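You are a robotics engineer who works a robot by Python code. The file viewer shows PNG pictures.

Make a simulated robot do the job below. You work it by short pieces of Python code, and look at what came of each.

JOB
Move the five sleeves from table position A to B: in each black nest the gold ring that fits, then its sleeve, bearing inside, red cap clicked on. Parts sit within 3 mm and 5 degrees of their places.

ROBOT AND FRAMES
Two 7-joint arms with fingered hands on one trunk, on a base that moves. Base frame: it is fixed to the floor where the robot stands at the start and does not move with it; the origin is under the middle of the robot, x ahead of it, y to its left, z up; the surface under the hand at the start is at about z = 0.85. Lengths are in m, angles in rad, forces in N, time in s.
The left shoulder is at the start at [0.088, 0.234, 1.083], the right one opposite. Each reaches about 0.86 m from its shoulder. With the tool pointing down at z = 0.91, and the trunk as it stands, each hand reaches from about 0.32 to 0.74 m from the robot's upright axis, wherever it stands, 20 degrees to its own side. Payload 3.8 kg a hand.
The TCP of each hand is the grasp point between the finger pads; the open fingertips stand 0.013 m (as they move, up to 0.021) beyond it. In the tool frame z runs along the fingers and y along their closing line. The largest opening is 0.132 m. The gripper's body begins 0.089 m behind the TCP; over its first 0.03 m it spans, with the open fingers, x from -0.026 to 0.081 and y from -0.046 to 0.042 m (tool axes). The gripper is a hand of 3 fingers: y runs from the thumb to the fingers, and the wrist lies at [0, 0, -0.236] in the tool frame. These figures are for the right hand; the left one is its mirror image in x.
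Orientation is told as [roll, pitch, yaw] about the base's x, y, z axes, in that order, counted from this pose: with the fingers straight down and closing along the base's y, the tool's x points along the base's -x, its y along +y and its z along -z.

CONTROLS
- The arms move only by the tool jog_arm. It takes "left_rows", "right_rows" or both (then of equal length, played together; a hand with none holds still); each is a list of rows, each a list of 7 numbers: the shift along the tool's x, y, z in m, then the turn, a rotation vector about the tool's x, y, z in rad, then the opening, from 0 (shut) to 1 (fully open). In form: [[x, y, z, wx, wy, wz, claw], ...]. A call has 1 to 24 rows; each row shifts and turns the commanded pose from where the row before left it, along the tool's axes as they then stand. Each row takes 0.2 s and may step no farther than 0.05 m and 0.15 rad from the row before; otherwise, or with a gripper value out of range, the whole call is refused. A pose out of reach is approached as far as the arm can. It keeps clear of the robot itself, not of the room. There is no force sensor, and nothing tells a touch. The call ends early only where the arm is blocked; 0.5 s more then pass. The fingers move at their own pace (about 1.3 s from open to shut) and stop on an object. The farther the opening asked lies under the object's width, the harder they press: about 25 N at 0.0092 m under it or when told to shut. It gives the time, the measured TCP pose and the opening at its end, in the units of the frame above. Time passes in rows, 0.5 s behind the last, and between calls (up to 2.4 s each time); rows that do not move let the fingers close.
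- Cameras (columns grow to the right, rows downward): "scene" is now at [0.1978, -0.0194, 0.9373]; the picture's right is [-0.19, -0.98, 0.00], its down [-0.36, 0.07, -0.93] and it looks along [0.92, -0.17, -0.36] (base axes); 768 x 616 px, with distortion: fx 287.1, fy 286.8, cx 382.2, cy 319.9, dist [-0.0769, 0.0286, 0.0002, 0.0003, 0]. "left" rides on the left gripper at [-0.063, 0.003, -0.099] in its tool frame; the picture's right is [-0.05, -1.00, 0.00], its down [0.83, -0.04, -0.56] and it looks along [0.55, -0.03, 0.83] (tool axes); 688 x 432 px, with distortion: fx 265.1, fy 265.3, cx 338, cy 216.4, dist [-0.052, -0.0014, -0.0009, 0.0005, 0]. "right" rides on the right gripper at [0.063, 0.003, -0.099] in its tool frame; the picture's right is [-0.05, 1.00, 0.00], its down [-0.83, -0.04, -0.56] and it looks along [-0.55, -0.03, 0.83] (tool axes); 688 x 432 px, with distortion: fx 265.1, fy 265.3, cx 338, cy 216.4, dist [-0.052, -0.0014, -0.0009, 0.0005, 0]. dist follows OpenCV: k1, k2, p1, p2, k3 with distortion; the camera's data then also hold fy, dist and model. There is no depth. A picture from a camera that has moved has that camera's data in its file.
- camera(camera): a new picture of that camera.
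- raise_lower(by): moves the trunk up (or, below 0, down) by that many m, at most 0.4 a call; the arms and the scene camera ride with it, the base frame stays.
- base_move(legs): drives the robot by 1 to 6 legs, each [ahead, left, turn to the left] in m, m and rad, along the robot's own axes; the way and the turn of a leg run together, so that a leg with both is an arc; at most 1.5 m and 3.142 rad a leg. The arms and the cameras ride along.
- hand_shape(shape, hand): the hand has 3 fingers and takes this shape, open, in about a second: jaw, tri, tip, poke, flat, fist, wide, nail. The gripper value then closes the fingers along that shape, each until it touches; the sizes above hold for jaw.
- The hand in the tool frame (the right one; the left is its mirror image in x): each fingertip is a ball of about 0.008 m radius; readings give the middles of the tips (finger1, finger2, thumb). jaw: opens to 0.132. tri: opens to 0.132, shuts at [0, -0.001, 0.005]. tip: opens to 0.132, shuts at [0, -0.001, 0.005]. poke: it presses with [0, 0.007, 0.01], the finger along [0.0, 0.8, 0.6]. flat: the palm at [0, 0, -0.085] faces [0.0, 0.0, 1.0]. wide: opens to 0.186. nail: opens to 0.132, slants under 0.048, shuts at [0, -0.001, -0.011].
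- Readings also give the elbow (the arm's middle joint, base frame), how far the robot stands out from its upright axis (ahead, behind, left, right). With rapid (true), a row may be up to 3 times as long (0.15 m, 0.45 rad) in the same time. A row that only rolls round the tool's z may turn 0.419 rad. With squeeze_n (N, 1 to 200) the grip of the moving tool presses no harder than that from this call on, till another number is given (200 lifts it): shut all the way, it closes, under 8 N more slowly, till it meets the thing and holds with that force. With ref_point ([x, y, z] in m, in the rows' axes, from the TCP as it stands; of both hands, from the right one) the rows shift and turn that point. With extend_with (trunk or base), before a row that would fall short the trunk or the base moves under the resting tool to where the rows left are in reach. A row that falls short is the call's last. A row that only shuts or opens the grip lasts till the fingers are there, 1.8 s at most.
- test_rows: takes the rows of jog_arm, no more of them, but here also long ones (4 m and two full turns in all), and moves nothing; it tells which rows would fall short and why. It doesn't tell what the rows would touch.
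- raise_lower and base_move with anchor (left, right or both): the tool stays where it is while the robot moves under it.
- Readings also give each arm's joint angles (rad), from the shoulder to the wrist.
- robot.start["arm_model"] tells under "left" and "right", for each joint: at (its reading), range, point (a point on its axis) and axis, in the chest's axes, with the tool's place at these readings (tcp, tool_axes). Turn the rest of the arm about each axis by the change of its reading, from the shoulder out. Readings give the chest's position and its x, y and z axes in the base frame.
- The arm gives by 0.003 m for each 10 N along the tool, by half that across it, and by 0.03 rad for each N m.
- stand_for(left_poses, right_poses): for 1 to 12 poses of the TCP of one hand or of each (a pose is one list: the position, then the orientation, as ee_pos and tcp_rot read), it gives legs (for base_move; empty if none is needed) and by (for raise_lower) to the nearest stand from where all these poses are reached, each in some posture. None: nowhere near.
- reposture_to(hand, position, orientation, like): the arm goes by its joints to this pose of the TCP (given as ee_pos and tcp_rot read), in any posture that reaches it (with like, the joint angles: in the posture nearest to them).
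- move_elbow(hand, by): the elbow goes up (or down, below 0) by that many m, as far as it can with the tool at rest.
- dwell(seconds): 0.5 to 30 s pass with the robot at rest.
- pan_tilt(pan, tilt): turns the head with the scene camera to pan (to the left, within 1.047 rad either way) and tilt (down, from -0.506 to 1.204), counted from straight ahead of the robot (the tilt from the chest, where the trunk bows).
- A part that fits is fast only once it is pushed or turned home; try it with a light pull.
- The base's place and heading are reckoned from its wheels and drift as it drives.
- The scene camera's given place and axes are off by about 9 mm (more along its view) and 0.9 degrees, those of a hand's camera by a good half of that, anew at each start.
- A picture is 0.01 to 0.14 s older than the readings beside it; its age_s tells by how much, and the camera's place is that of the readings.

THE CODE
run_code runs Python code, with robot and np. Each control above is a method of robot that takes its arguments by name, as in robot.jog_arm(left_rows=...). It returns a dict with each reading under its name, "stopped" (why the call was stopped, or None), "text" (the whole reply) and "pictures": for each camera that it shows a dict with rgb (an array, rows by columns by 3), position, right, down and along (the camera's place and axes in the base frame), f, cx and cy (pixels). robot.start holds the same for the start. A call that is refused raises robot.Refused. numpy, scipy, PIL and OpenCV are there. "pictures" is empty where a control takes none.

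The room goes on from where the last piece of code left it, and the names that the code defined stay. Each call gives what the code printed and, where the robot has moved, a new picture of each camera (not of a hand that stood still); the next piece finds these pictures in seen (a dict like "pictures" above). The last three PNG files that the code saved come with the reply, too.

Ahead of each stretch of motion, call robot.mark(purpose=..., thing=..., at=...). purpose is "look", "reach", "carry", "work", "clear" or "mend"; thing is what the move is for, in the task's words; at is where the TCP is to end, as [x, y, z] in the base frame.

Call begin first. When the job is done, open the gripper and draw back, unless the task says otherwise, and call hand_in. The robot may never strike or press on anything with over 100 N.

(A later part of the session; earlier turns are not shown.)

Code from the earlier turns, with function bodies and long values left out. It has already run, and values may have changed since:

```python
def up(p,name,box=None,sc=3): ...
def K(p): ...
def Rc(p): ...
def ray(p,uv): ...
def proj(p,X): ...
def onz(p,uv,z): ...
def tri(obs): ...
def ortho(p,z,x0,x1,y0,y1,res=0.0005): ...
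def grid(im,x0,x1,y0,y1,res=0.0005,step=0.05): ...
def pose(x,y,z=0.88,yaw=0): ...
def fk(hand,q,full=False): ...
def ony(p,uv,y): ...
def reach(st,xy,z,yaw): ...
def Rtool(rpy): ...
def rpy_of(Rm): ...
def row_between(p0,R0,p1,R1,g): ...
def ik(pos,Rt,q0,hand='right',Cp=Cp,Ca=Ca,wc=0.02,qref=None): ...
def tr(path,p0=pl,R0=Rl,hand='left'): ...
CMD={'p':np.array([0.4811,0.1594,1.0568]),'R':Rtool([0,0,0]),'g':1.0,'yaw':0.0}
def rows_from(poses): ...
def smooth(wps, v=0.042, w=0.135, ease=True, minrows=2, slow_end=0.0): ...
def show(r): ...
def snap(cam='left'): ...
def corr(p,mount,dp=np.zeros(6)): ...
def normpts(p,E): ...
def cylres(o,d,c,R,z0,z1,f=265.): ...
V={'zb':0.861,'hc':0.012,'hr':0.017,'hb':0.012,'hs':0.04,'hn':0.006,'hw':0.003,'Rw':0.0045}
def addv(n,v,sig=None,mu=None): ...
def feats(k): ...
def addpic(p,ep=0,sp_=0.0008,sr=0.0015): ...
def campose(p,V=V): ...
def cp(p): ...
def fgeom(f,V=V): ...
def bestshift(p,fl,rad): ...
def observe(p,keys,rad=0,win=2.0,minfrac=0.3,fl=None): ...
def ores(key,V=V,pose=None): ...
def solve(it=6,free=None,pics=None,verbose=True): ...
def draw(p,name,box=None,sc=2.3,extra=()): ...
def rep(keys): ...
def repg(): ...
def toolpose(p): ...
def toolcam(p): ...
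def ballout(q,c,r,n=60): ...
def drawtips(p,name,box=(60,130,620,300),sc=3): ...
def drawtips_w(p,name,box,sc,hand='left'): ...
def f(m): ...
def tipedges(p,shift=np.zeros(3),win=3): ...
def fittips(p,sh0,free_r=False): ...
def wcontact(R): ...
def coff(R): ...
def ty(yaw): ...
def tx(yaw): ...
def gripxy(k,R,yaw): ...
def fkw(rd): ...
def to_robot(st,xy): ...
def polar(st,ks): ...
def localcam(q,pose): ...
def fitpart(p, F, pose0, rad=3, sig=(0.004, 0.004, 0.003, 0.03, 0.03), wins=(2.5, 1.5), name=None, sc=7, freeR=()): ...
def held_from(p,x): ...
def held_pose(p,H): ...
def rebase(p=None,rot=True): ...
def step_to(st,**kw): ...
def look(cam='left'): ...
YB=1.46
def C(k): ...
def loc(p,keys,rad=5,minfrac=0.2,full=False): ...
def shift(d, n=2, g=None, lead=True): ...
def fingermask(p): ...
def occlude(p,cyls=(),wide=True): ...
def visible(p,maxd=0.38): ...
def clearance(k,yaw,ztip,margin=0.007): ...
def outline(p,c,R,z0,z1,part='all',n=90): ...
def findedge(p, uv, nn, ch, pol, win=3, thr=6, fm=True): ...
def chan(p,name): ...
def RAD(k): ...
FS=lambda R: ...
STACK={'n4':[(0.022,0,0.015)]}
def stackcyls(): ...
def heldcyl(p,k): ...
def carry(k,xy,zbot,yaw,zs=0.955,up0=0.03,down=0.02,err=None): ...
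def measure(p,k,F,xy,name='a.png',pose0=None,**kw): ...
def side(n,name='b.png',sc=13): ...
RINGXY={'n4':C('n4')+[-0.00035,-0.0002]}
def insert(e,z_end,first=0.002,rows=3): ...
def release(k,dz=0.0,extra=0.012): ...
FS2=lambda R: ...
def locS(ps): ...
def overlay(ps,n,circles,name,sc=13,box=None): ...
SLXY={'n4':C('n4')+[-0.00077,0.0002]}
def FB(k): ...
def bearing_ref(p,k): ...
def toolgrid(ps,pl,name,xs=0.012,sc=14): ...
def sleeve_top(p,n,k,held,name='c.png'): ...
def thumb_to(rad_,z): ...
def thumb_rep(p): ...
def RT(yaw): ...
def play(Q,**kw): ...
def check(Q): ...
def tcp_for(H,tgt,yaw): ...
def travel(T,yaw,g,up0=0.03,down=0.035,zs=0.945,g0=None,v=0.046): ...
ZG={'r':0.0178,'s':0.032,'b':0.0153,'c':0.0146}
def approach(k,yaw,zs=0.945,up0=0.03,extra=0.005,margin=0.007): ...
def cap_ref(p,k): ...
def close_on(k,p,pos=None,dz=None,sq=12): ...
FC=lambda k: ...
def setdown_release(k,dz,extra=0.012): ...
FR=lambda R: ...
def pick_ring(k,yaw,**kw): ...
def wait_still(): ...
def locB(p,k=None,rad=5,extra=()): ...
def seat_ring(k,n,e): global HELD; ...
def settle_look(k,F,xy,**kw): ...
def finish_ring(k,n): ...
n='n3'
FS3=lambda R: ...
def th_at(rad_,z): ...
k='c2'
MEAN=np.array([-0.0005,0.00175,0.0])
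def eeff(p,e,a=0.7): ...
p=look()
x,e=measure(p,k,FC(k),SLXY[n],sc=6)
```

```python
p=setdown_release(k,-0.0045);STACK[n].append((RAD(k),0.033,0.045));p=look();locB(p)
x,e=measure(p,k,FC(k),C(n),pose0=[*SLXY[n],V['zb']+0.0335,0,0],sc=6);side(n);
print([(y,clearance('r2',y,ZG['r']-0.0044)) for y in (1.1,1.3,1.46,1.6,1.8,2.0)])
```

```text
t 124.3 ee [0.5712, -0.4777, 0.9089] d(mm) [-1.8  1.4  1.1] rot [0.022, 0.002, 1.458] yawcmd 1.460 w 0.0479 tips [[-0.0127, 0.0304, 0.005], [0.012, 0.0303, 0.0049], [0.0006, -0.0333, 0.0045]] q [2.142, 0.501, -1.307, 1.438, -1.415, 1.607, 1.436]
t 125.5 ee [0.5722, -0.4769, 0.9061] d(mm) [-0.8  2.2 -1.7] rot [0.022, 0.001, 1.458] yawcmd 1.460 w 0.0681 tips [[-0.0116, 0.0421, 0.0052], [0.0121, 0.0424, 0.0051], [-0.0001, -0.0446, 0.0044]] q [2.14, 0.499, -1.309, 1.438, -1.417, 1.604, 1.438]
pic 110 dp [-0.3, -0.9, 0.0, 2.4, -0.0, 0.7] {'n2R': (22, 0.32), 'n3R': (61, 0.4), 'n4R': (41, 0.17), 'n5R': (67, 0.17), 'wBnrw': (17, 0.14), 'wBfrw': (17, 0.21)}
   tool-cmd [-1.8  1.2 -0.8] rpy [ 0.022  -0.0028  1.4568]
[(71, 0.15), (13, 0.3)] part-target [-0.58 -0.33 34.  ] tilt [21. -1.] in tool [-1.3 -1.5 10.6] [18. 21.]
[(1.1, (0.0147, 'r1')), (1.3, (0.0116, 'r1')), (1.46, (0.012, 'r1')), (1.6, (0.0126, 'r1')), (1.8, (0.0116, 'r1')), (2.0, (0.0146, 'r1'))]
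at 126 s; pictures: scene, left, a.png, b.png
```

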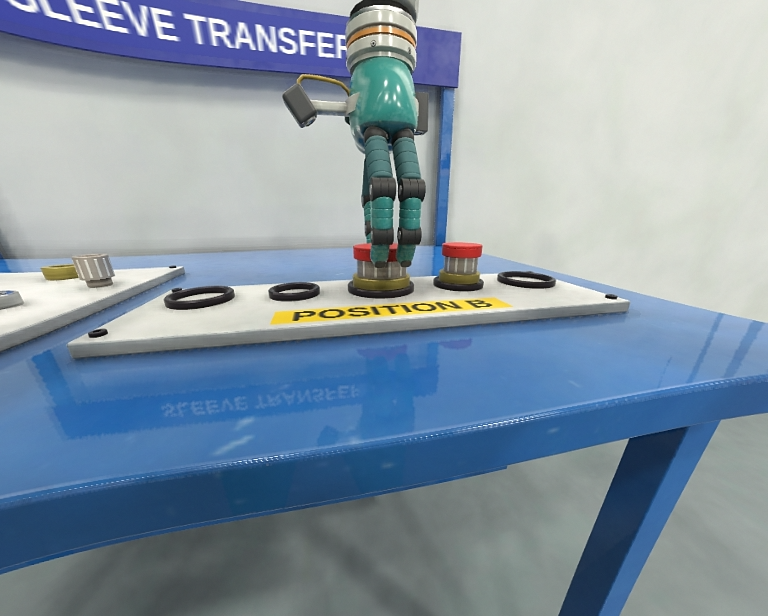

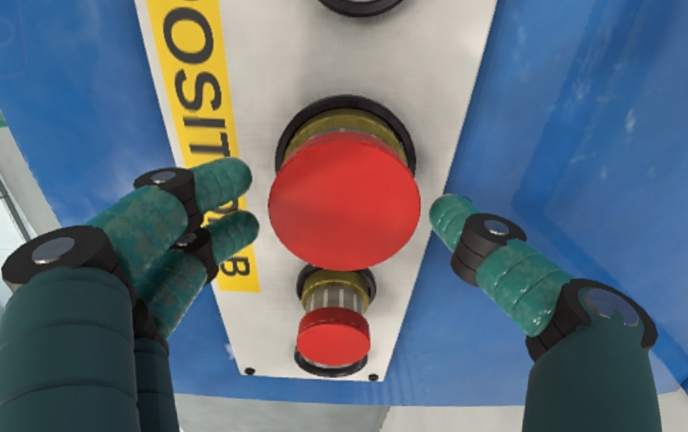

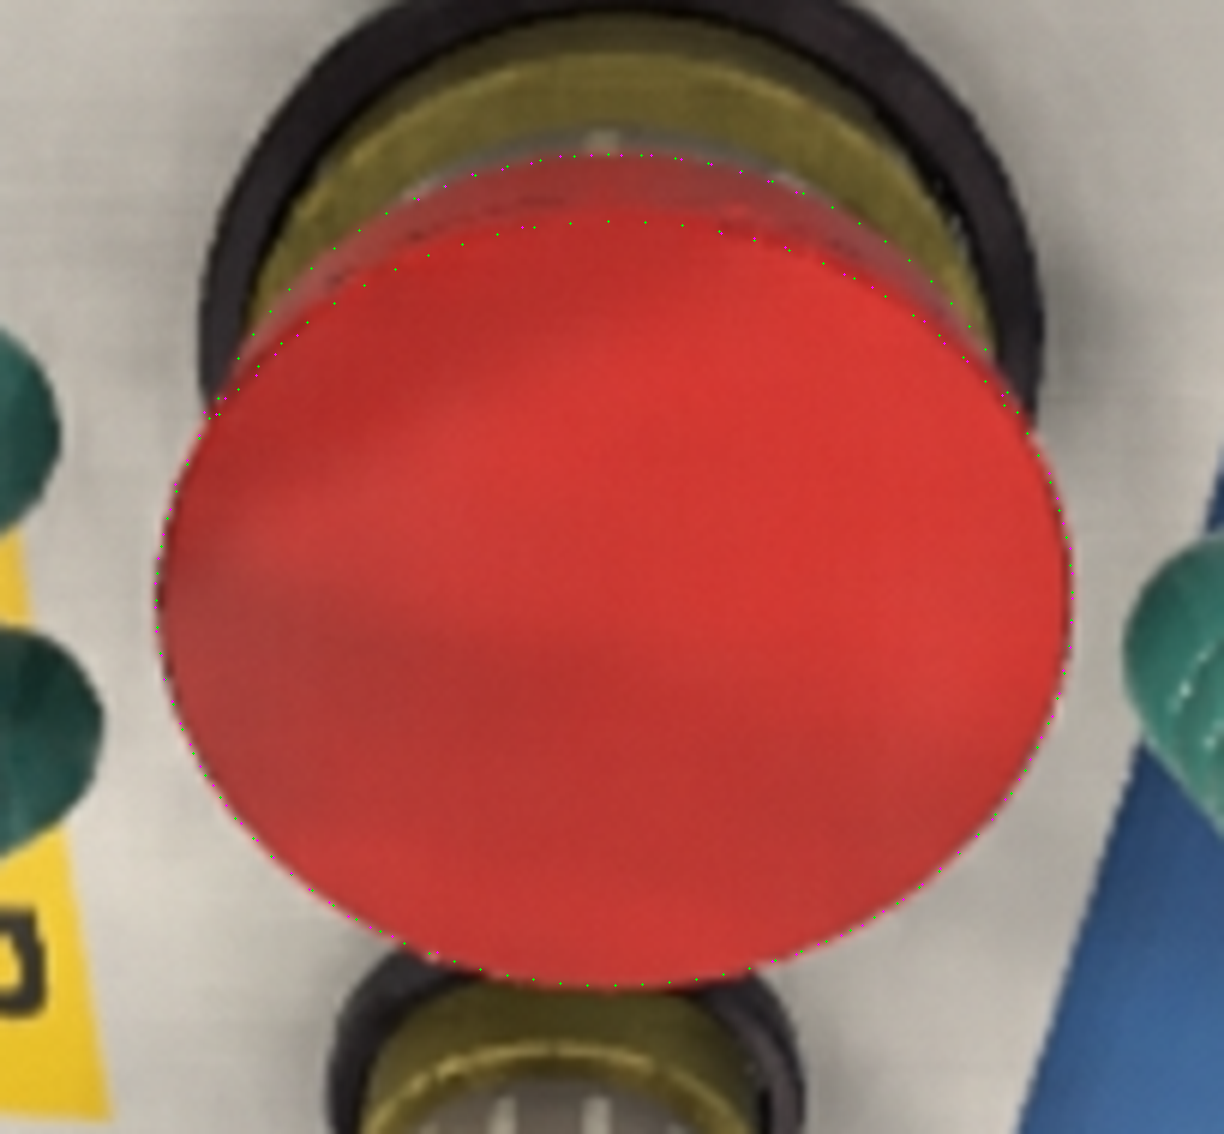

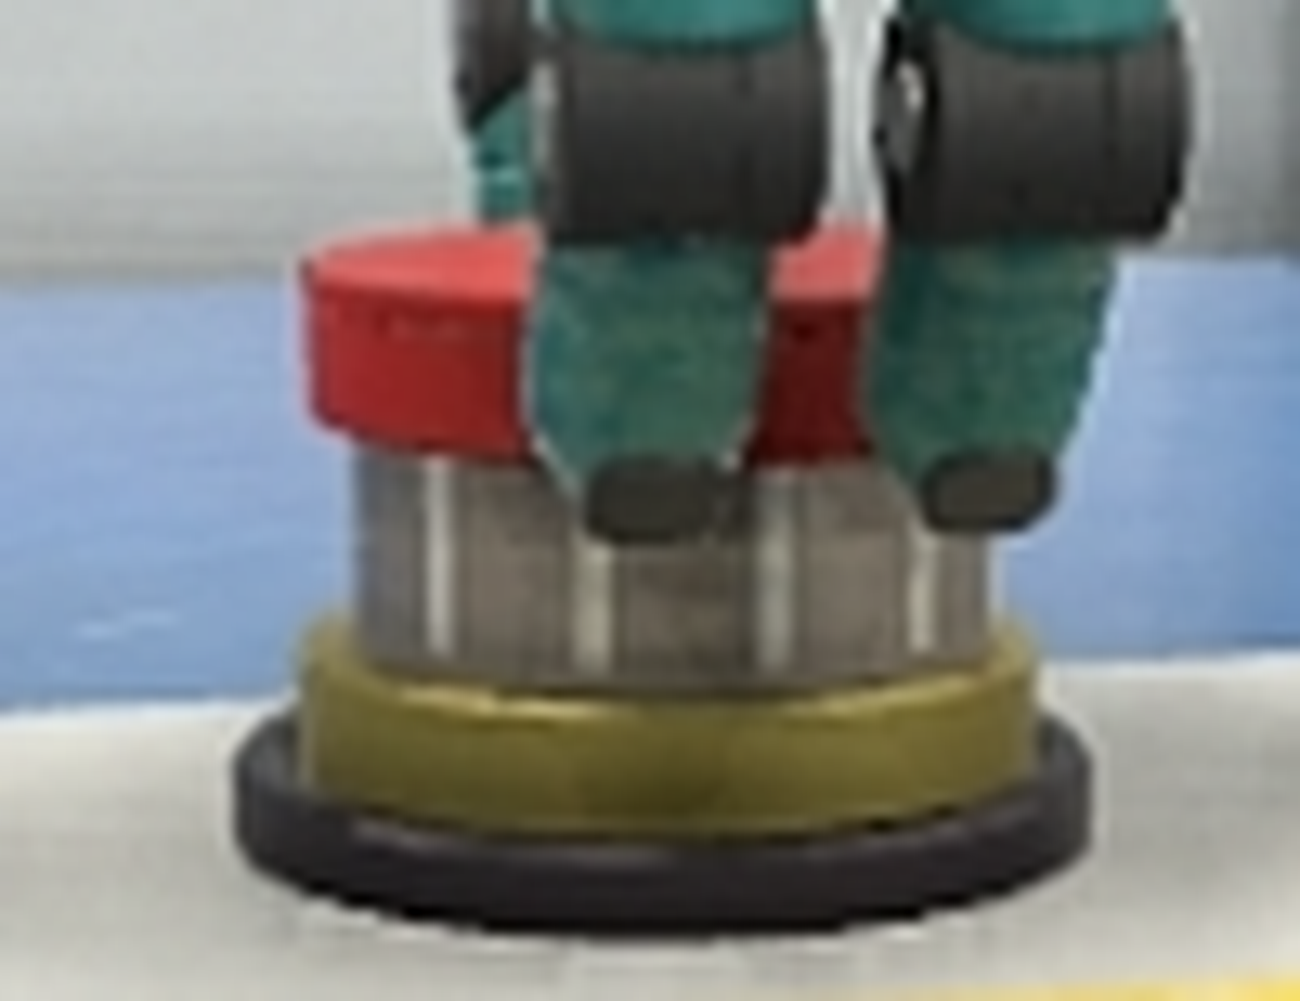

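```python
k='r2';n='n1'
p=approach(k,1.46,up0=0.022,extra=0.001);R=RAD(k)
x,info=fitpart(p,FR(R),[*C(k),V['zb'],0,0],sig=(.004,.004,.0003,.01,.01),rad=2,name='a.png',sc=6);print('ring',(x*1e3).round(1),info,'map',(C(k)*1e3).round(1),V['r2.R'],V['n1.R']);xb=x.copy()
```

```text
clearance (0.012, 'r1')
19 rows None
t 129.7 ee [0.7968, 0.0381, 0.8816] d(mm) [-3.2  1.7 -0.2] rot [0.022, 0.001, 1.458] yawcmd 1.460 w 0.0635 tips [[-0.0115, 0.0401, 0.0045], [0.0116, 0.0405, 0.0053], [-0.0003, -0.0408, 0.0041]] q [1.836, 1.194, -1.26, 0.773, -1.499, 1.63, 0.028]
pic 112 dp [0.2, -0.0, -1.3, -3.4, 0.0, 1.4] {'r2R': (103, 0.27), 'r4R': (119, 0.14), 'wAfrw': (16, 0.17)}
   tool-cmd [-3.   0.9 -1.2] rpy [0.0213 0.0004 1.4586]
part in tool [-0.1 -2.5 18.3] tool above board 18.3
ring [799.   36.6 861.7  26.3   0. ] [(99, 0.19), (84, 0.22)] map [799.   37.2] 0.023950174182239155 0.02946513187053624
at 130 s; pictures: scene, left, a.png
```

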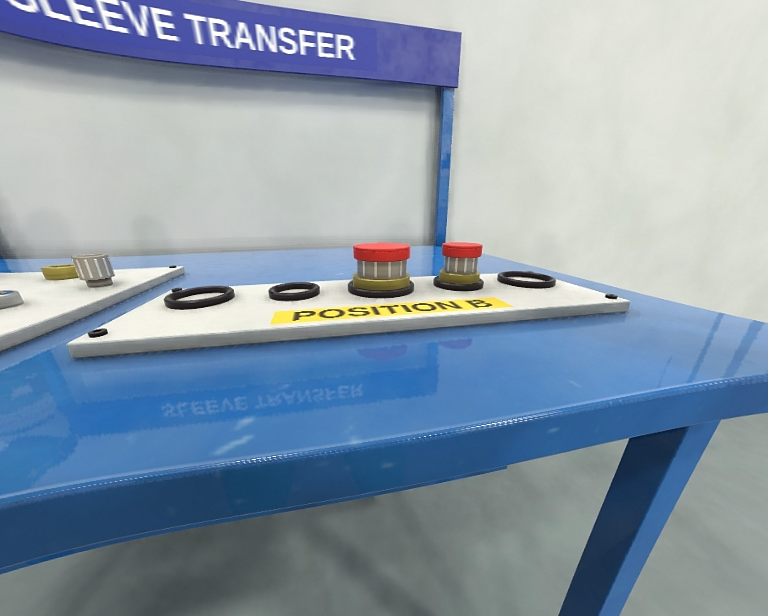

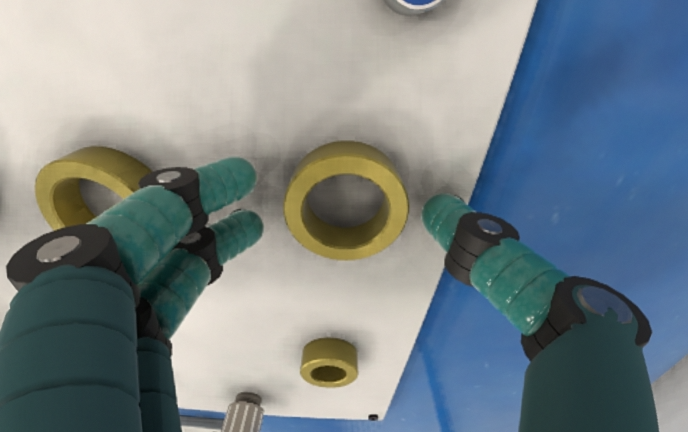

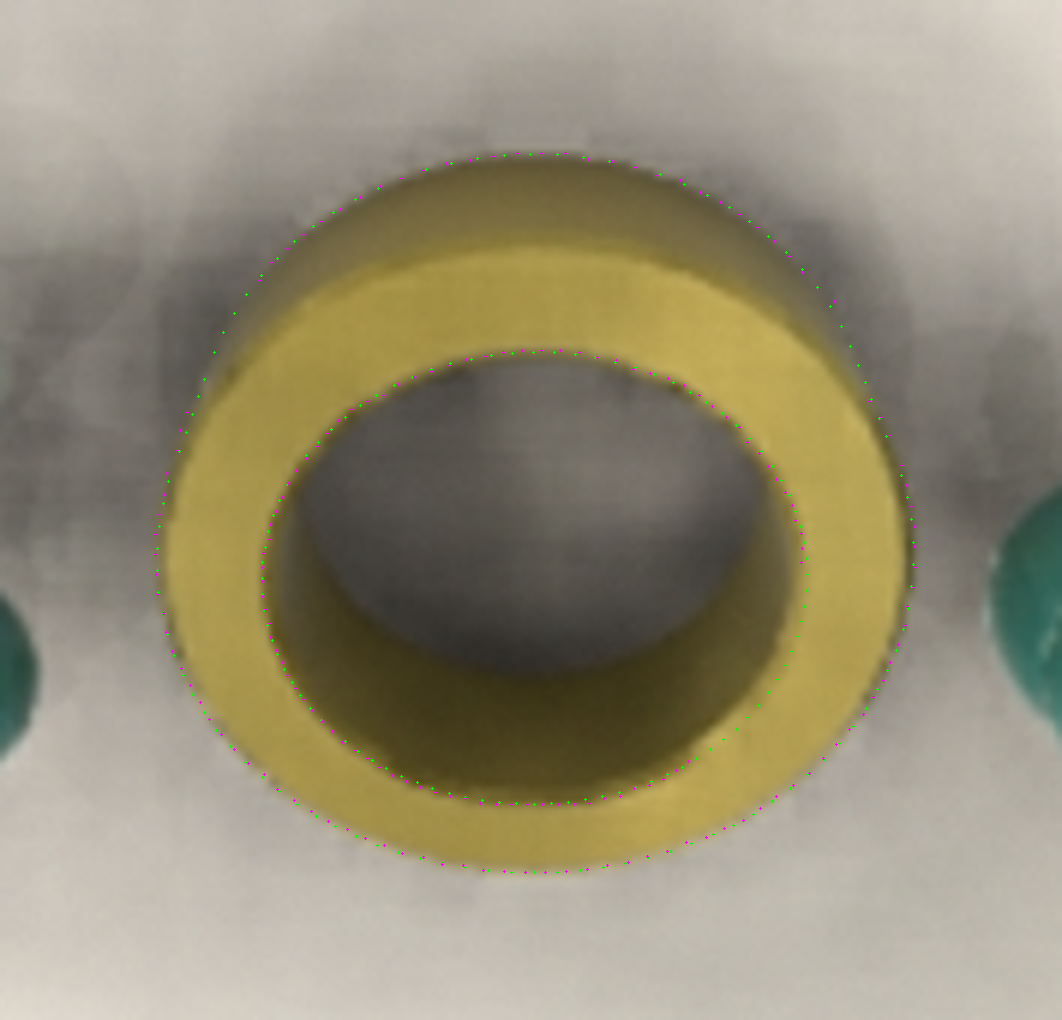

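```python
p=close_on(k,p,sq=12);x,e=measure(p,k,FR(R),C(k),pose0=[*C(k),V['zb'],0,0],sc=5);HELD=held_from(p,x)
assert np.linalg.norm(e[:2])<0.003 and np.abs(x[3:5]).max()<0.05
p=carry(k,C(n),0.0115,YB,zs=0.94,up0=0.04,down=0.025)
x,e=measure(p,k,FR(R),C(n),sc=5);side(n);
```

```text
correction [ 2.7 -0.2 -0.5]
t 131.2 ee [0.8009, 0.0378, 0.8791] d(mm) [-1.8  1.6 -2.2] rot [0.022, 0.001, 1.458] yawcmd 1.460 w 0.0432 tips [[-0.0118, 0.0283, 0.005], [0.0121, 0.0306, 0.0043], [-0.0004, -0.0306, 0.0041]] q [1.841, 1.176, -1.262, 0.738, -1.503, 1.63, 0.012]
expected width 0.0427
pic 113 dp [0.7, -1.2, -0.4, 0.6, 0.4, 1.0] {'r1R': (65, 0.2), 'r4R': (118, 0.13)}
   tool-cmd [-2.1  1.6 -1. ] rpy [ 0.0219 -0.0033  1.4569]
tool above board 18.0
[(65, 0.14), (80, 0.26)] part-target [0.62 0.04 0.23] tilt [34.  4.] in tool [ 0.7  0.5 17.8] [30. 14.]
17 rows None
t 134.8 ee [0.5918, -0.3005, 0.8897] d(mm) [-2.   1.7 -1.9] rot [0.022, 0.001, 1.458] yawcmd 1.460 w 0.0414 tips [[-0.0118, 0.0283, 0.005], [0.0121, 0.0306, 0.0043], [0.0004, -0.0272, 0.0044]] q [1.977, 1.014, -1.276, 1.871, -1.424, 1.581, 1.33]
pic 114 dp [0.3, 0.2, -0.9, 0.4, -0.6, -0.5] {'n1R': (50, 0.29), 'n2R': (120, 0.15), 'n3R': (72, 0.19), 'wBnlw': (37, 0.49), 'wBflw': (43, 0.54)}
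   tool-cmd [-2.   1.1  0.1] rpy [ 0.0223 -0.0014  1.4573]
[(47, 0.18), (87, 0.27)] part-target [-1.69 -0.35 11.25] tilt [ 41. -15.] in tool [ 0.7  0.8 18.1] [41. 33.]
at 135 s; pictures: scene, left, a.png, b.png
```

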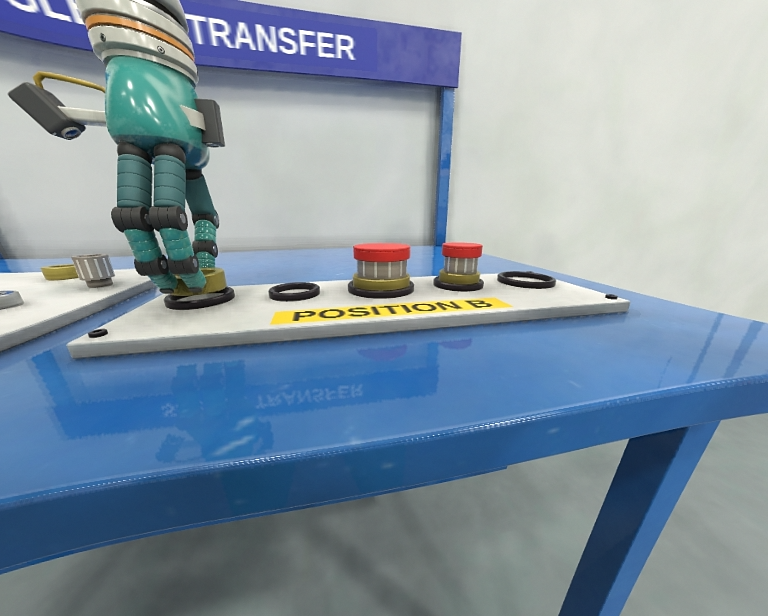

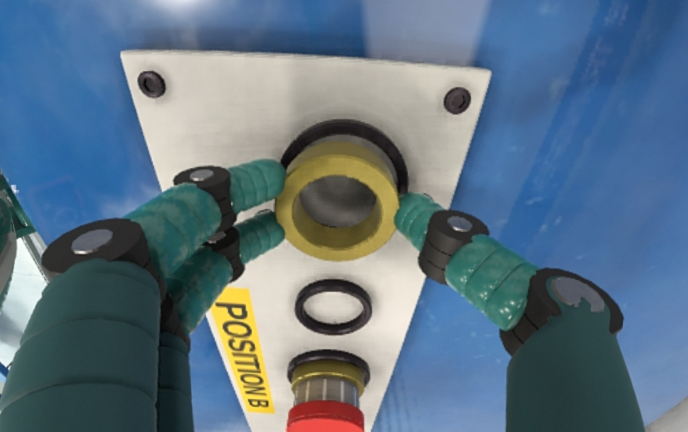

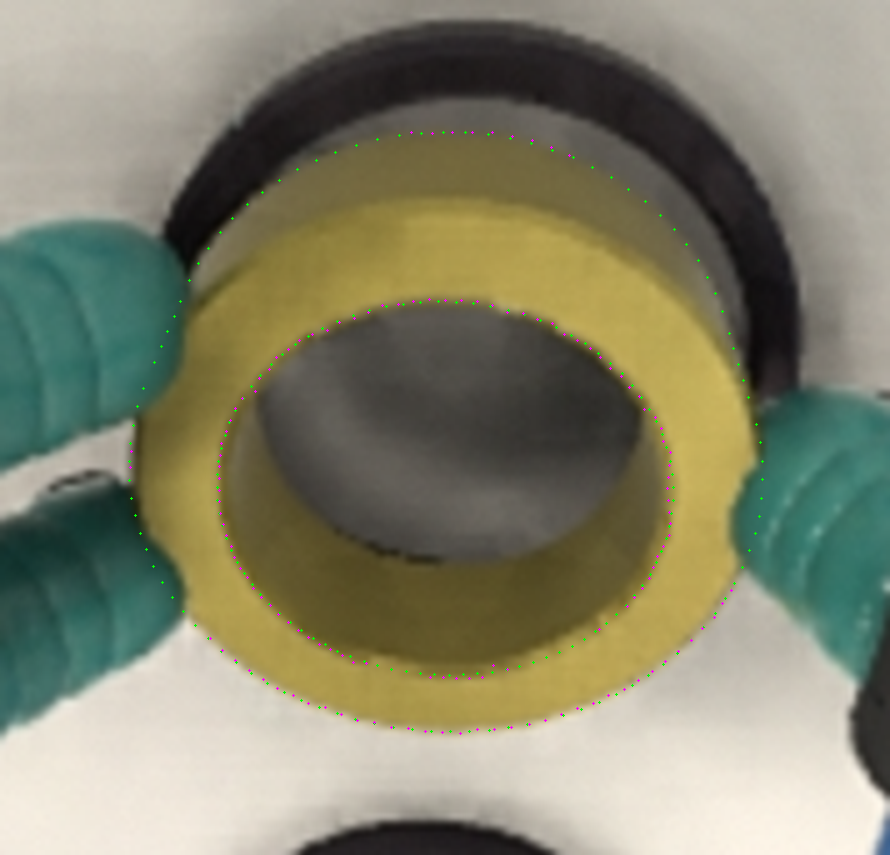

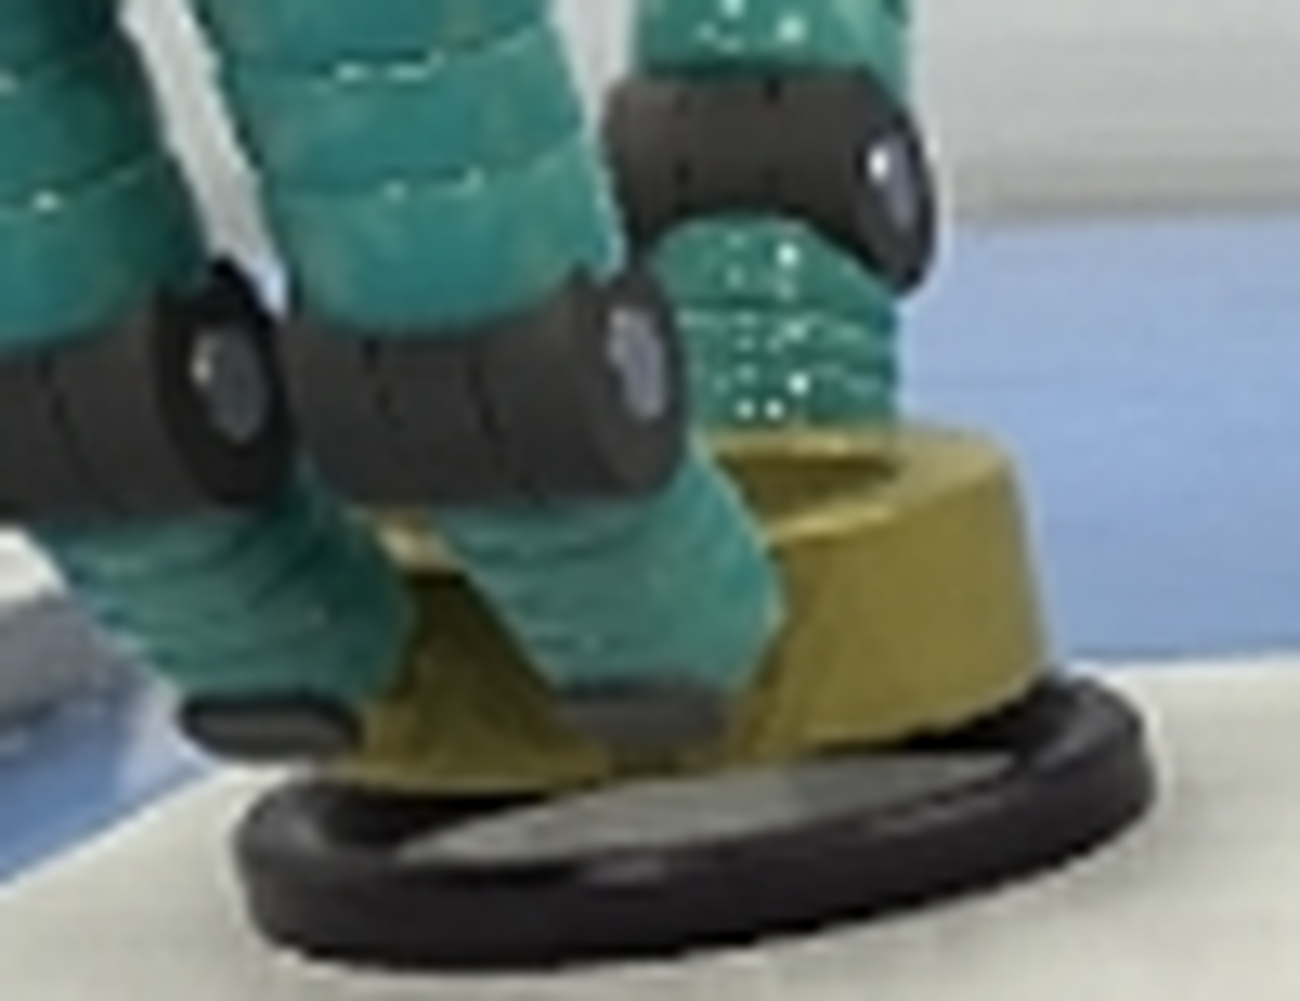

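```python
HELD=held_from(p,x)
r=insert(e*[0.9,1,1],0.0028,first=0.0015,rows=2)
p=look();locB(p,k);x,e=measure(p,k,FR(R),C(n),sc=5);side(n);
```

```text
t 135.9 ee [0.5944, -0.3004, 0.8821] d(mm) [-0.9  1.4 -1.1] rot [0.021, 0.0, 1.456] yawcmd 1.460 w 0.0413 tips [[-0.0118, 0.0283, 0.005], [0.0121, 0.0306, 0.0043], [0.0, -0.0279, 0.0036]] q [1.962, 1.012, -1.283, 1.873, -1.442, 1.567, 1.328]
pic 116 dp [-1.5, -0.2, -0.5, 0.0, 0.6, 0.3] {'n1R': (45, 0.34), 'n2R': (120, 0.16), 'n3R': (73, 0.16), 'wBnlw': (38, 0.53), 'wBflw': (46, 0.65)}
   tool-cmd [-2.3  1.3 -0.4] rpy [ 0.0194 -0.0012  1.4575]
[(47, 0.25), (79, 0.25)] part-target [-0.36  0.12  2.53] tilt [ 43. -12.] in tool [ 0.7  0.6 18. ] [42. 26.]
at 136 s; pictures: scene, left, a.png, b.png
```

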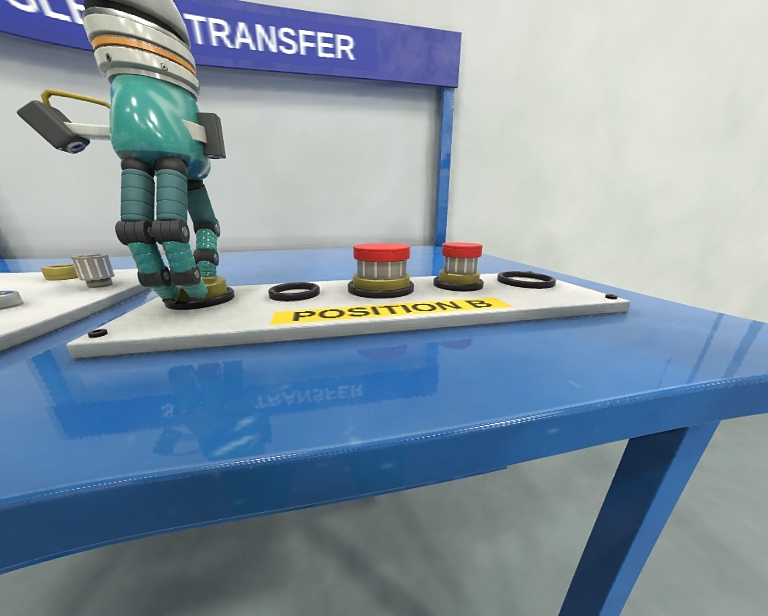

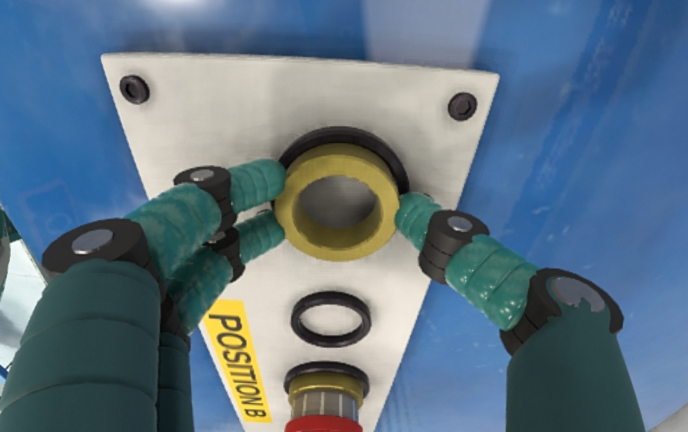

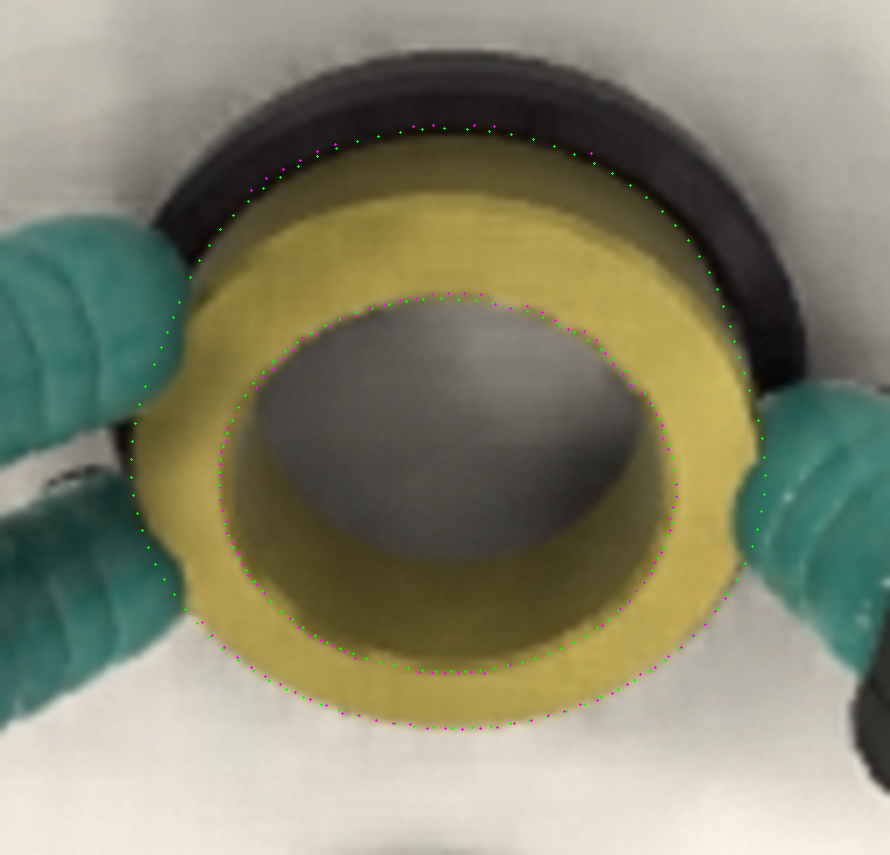

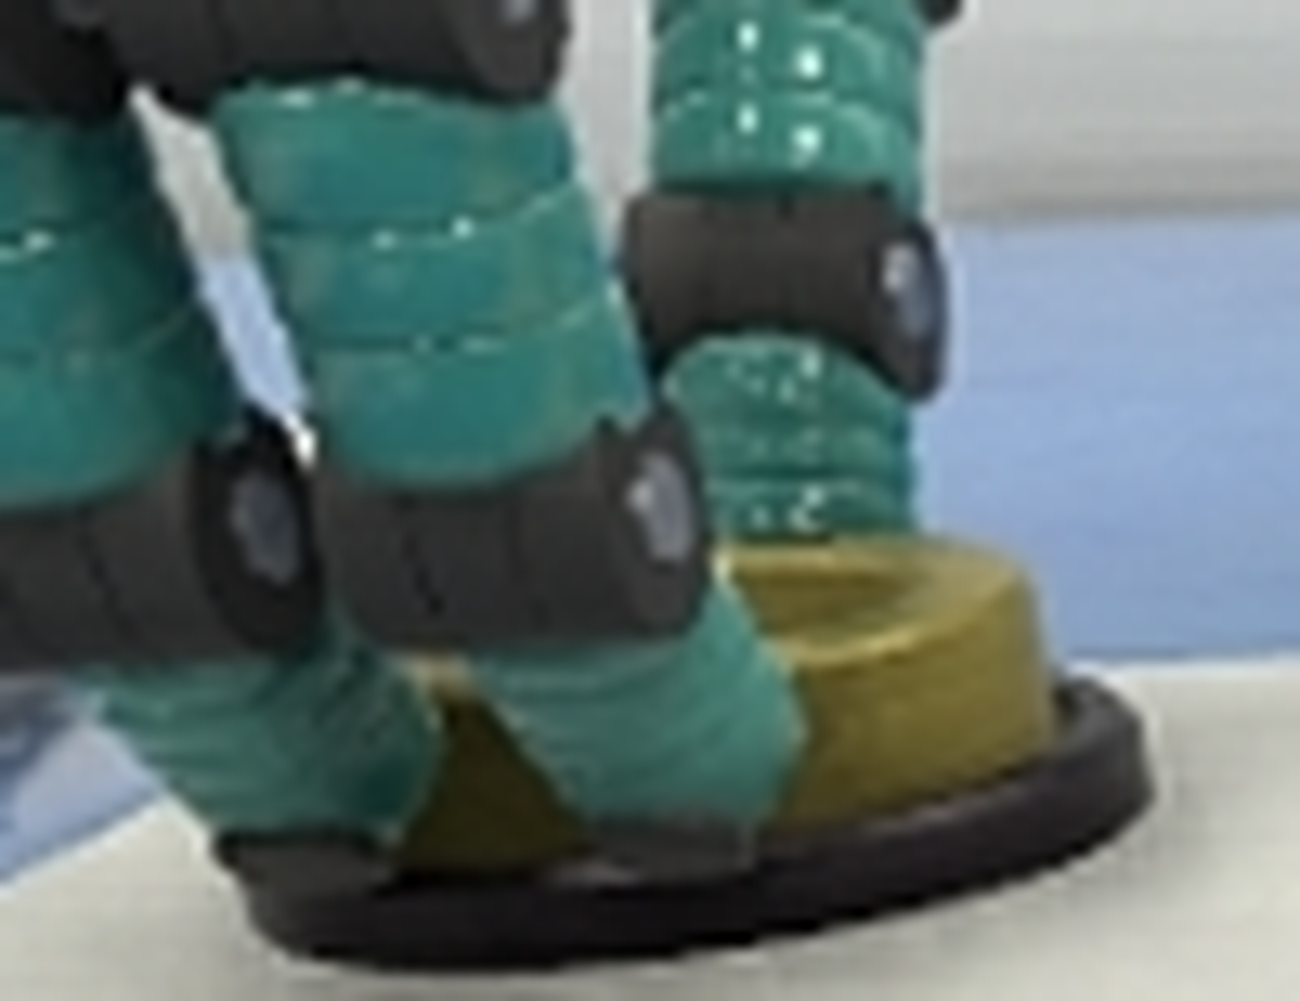

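```python
p,x,e=finish_ring(k,n)
print([(y,clearance('s2',y,ZG['s']-0.0044)) for y in (1.1,1.3,1.46,1.6,1.8,2.0)])
```

```text
t 137.0 ee [0.5944, -0.3004, 0.8826] d(mm) [-0.9  1.4 -0.6] rot [0.024, 0.0, 1.46] yawcmd 1.460 w 0.0603 tips [[-0.0117, 0.0382, 0.0051], [0.0121, 0.038, 0.0053], [0.0004, -0.0396, 0.0048]] q [1.962, 1.012, -1.283, 1.871, -1.44, 1.569, 1.326]
pic 119 dp [-1.4, -0.2, -0.6, -0.2, 1.3, 0.3] {'n1R': (72, 0.38), 'n2R': (120, 0.19), 'n3R': (72, 0.19), 'wBnlw': (38, 0.45), 'wBflw': (46, 0.51)}
   tool-cmd [-2.3  1.3  0.1] rpy [ 0.021  -0.0013  1.4576]
[(55, 0.24), (92, 0.29)] part-target [-0.31 -0.32 -0.44] tilt [19. -1.] in tool [ 1.2  0.5 21.4] [18. 20.]
released; ring offset [-0.31 -0.47]
[(1.1, (0.0176, 'c4')), (1.3, (0.02, 'c4')), (1.46, (0.0235, 'c4')), (1.6, (0.0276, 'c4')), (1.8, (0.0347, 'c4')), (2.0, (0.0421, 'c4'))]
at 137 s; pictures: scene, left, a.png, b.png
```

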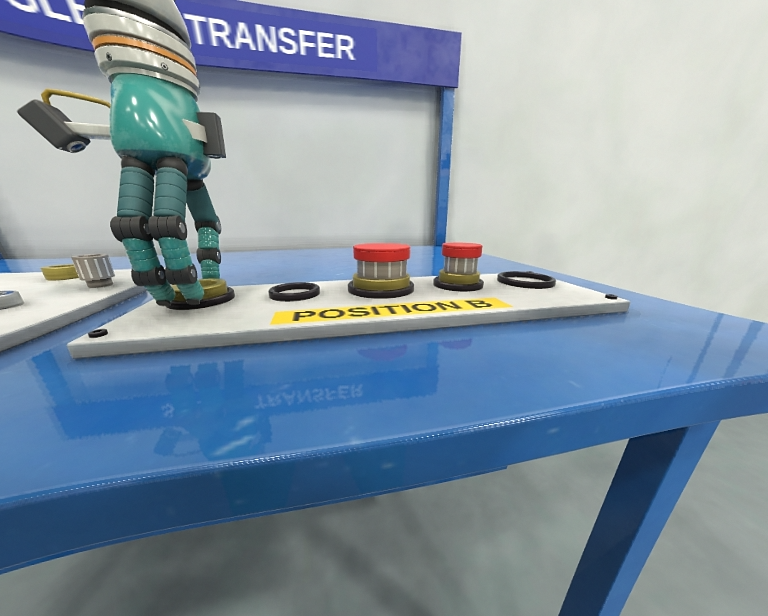

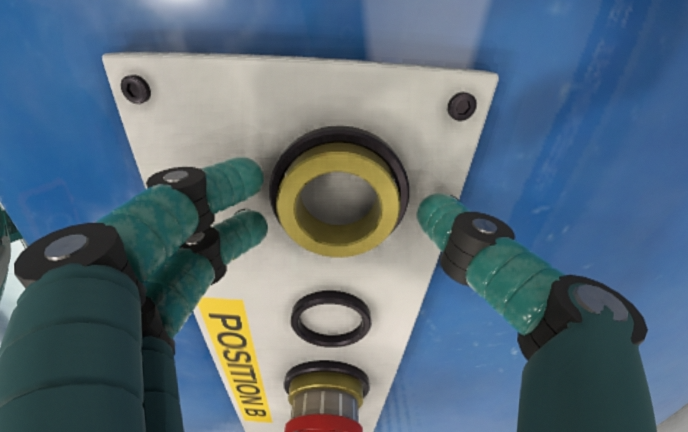

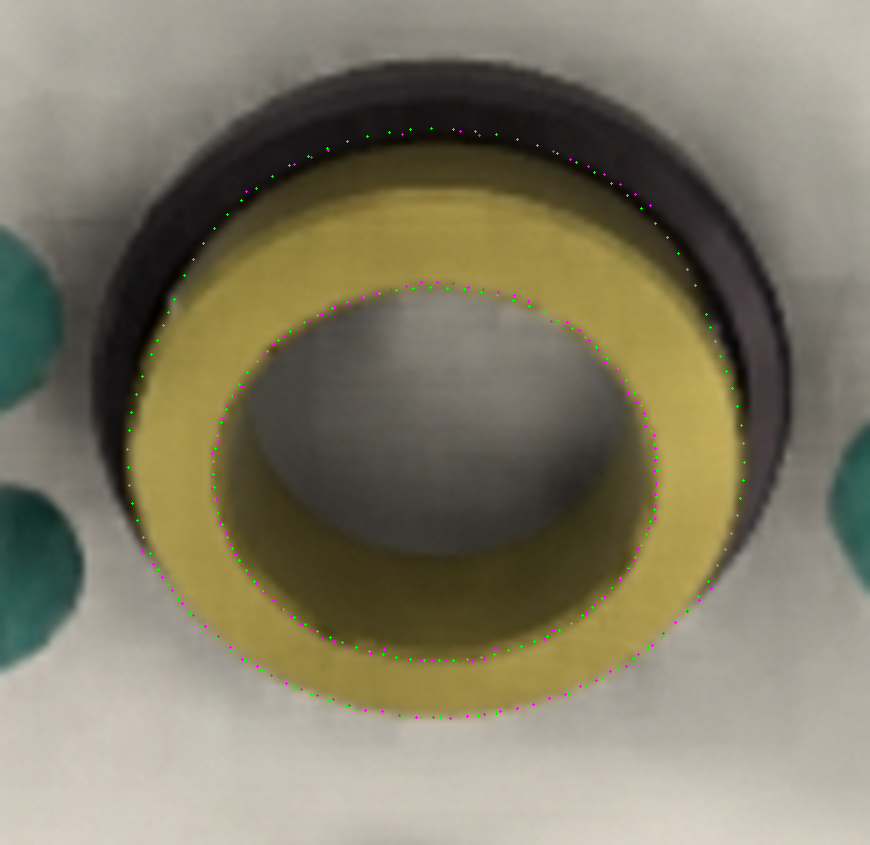

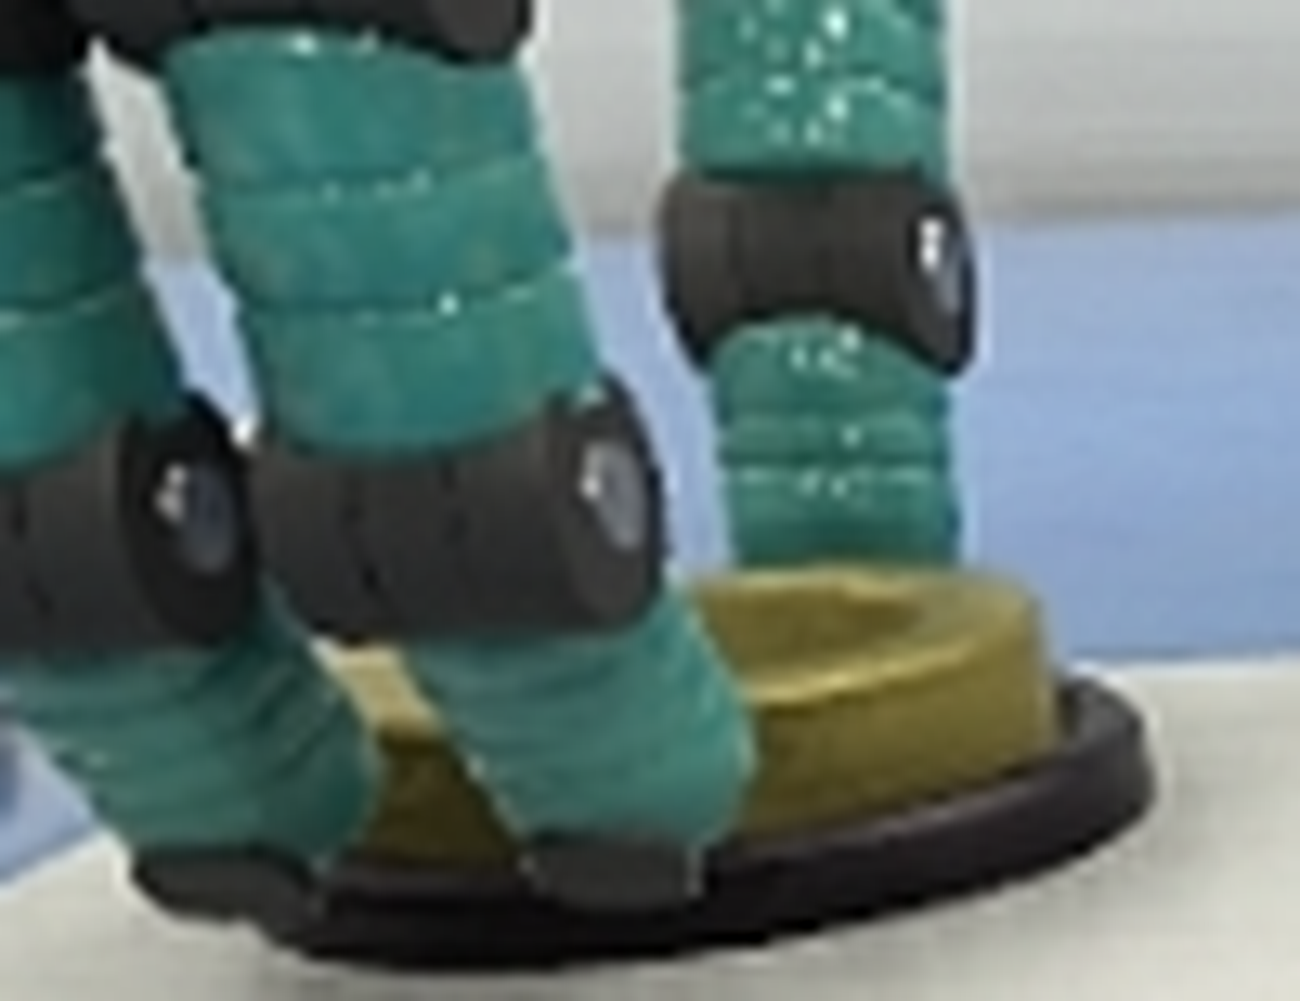

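```python
RINGXY['n1']=C('n1')+np.array([-0.0003,-0.0001])
k='s2';R=RAD(k)
p=approach(k,1.46,extra=0.001,up0=0.025,zs=0.935)
x,info=fitpart(p,FS(R),[*C(k),V['zb'],0,0],sig=(.004,.004,.0003,.01,.01),rad=2,name='a.png',sc=6);print((x*1e3).round(1),info,(C(k)*1e3).round(1))
```

```text
clearance (0.0235, 'c4')
12 rows None
t 139.7 ee [0.4937, -0.0469, 0.8956] d(mm) [-1.5  2.4 -0.4] rot [0.024, 0.0, 1.46] yawcmd 1.460 w 0.0544 tips [[-0.0115, 0.0367, 0.0045], [0.0119, 0.0355, 0.0054], [-0.0001, -0.0358, 0.0043]] q [1.688, 1.965, -1.166, 2.381, -1.297, 1.414, 0.867]
pic 121 dp [0.5, -0.2, -0.7, -1.3, 0.7, 1.0] {'s2R': (78, 0.29), 'wAnrw': (24, 0.26), 'wBnlw': (18, 0.12), 'n1R': (66, 0.13)}
   tool-cmd [-1.4  1.5 -0.9] rpy [0.0219 0.0005 1.4582]
part in tool [ 0.6 -1.  32.8] tool above board 32.8
[494.1 -48.5 864.4 -15.3  -0.6] [(88, 0.25), (31, 0.25), (28, 0.35)] [494.1 -48.5]
at 140 s; pictures: scene, left, a.png
```

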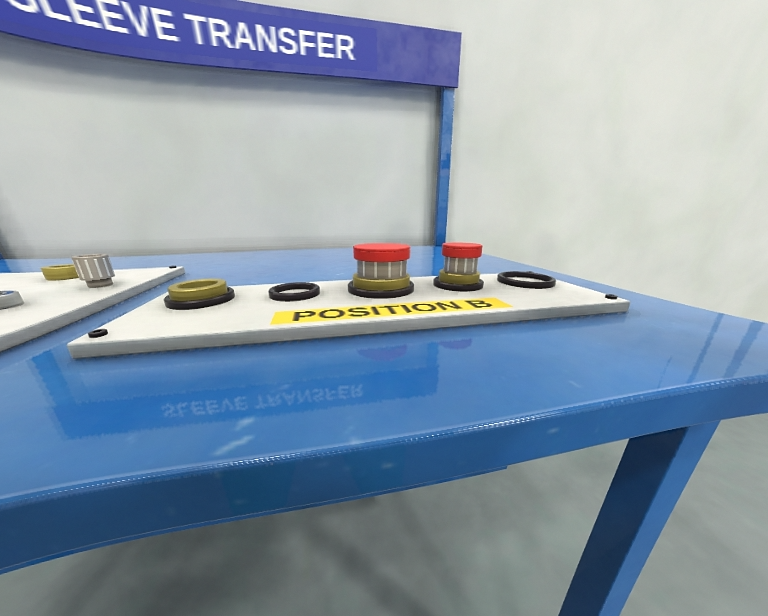

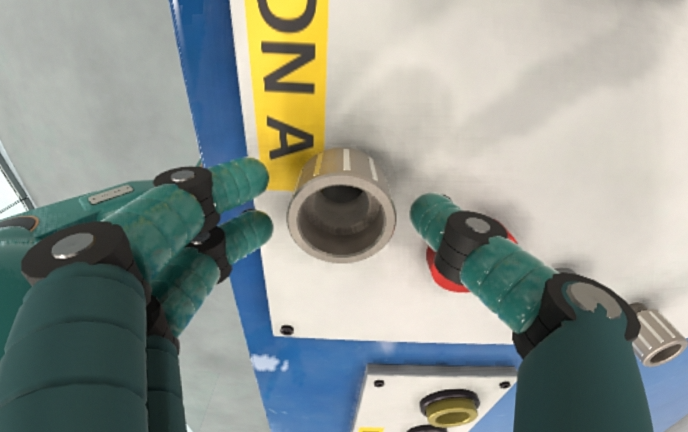

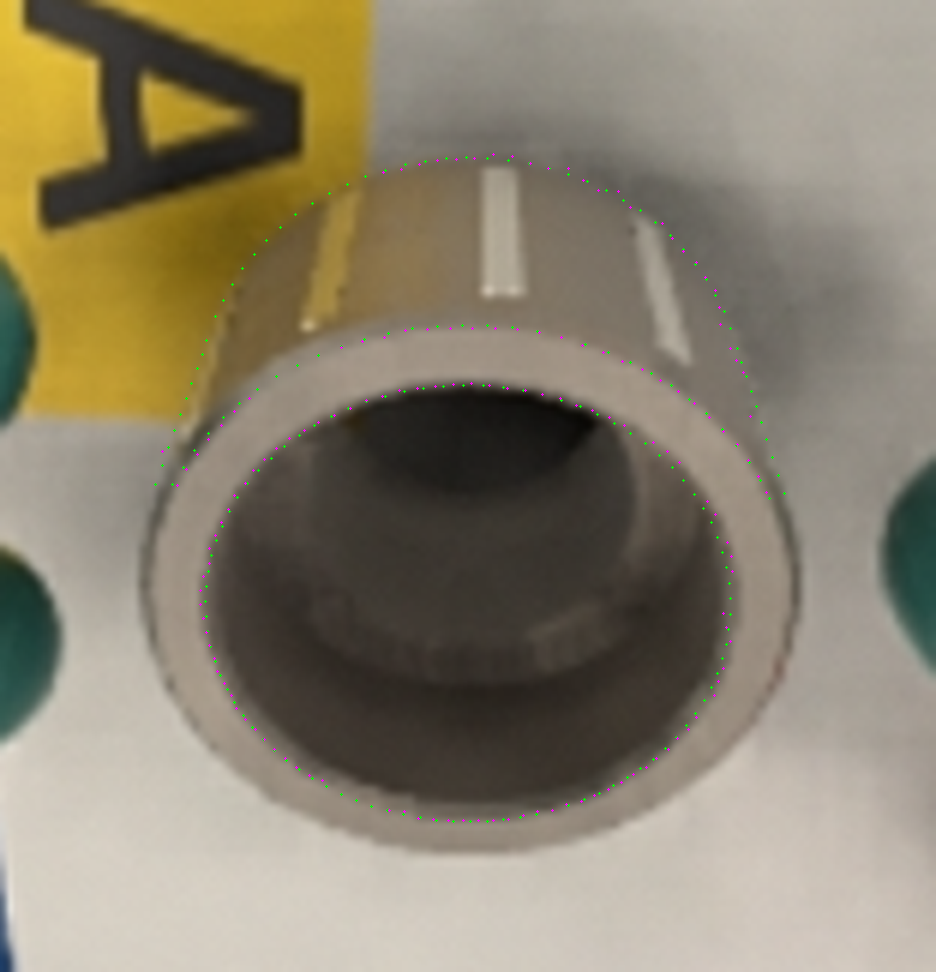

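```python
p=close_on(k,p,sq=12)
SR={}
FS4=lambda k:[(SR[k][0],0.0348,0.0348,'dark',1,'near'),(SR[k][1],0.0345,0.0348,'lum',-1,'all')]
def sleeve_ref(p,k,xy):
    R=RAD(k);SR[k]=(R-0.0044,R+0.0002)
    x,info=fitpart(p,FS4(k),[*xy,V['zb'],0,0],sig=(.004,.004,.00001,.0001,.0001),rad=4,name='a.png',sc=7);print('sleeve',((x[:3]-[*xy,V['zb']])*1e3).round(2),x[3:].round(4),info);return x
x=sleeve_ref(p,k,C(k))
x2,e=measure(p,k,FS(R),C(k),pose0=[*C(k),V['zb'],0,0],name='b.png',sig=(.004,.004,.00001,.0001,.0001));pH=p
```

```text
correction [ 1.1 -0.8 -0.8]
t 141.2 ee [0.4949, -0.0486, 0.8962] d(mm) [-1.4  1.5  1. ] rot [0.024, 0.0, 1.46] yawcmd 1.460 w 0.0354 tips [[-0.0115, 0.0263, 0.0045], [0.0116, 0.026, 0.0043], [-0.0003, -0.0262, 0.0043]] q [1.689, 1.96, -1.164, 2.379, -1.299, 1.415, 0.873]
expected width 0.0339
pic 122 dp [0.4, -1.7, -1.0, -0.9, 0.2, -1.0] {'s4R': (39, 0.28), 'wAnrw': (24, 0.11), 'wBnlw': (18, 0.12), 'n1R': (67, 0.19)}
   tool-cmd [-1.4  0.9  0.4] rpy [ 0.023  -0.001   1.4576]
tool above board 33.2
sleeve [ 0.16 -0.42  0.  ] [ 0. -0.] [(37, 0.35), (45, 0.15)]
[(51, 0.33), (27, 0.2), (26, 0.5)] part-target [ 0.11 -0.48 -0.  ] tilt [-0. -0.] in tool [-0.  -0.1 33.2] [-1. 23.]
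at 141 s; pictures: scene, left, a.png, b.png
```

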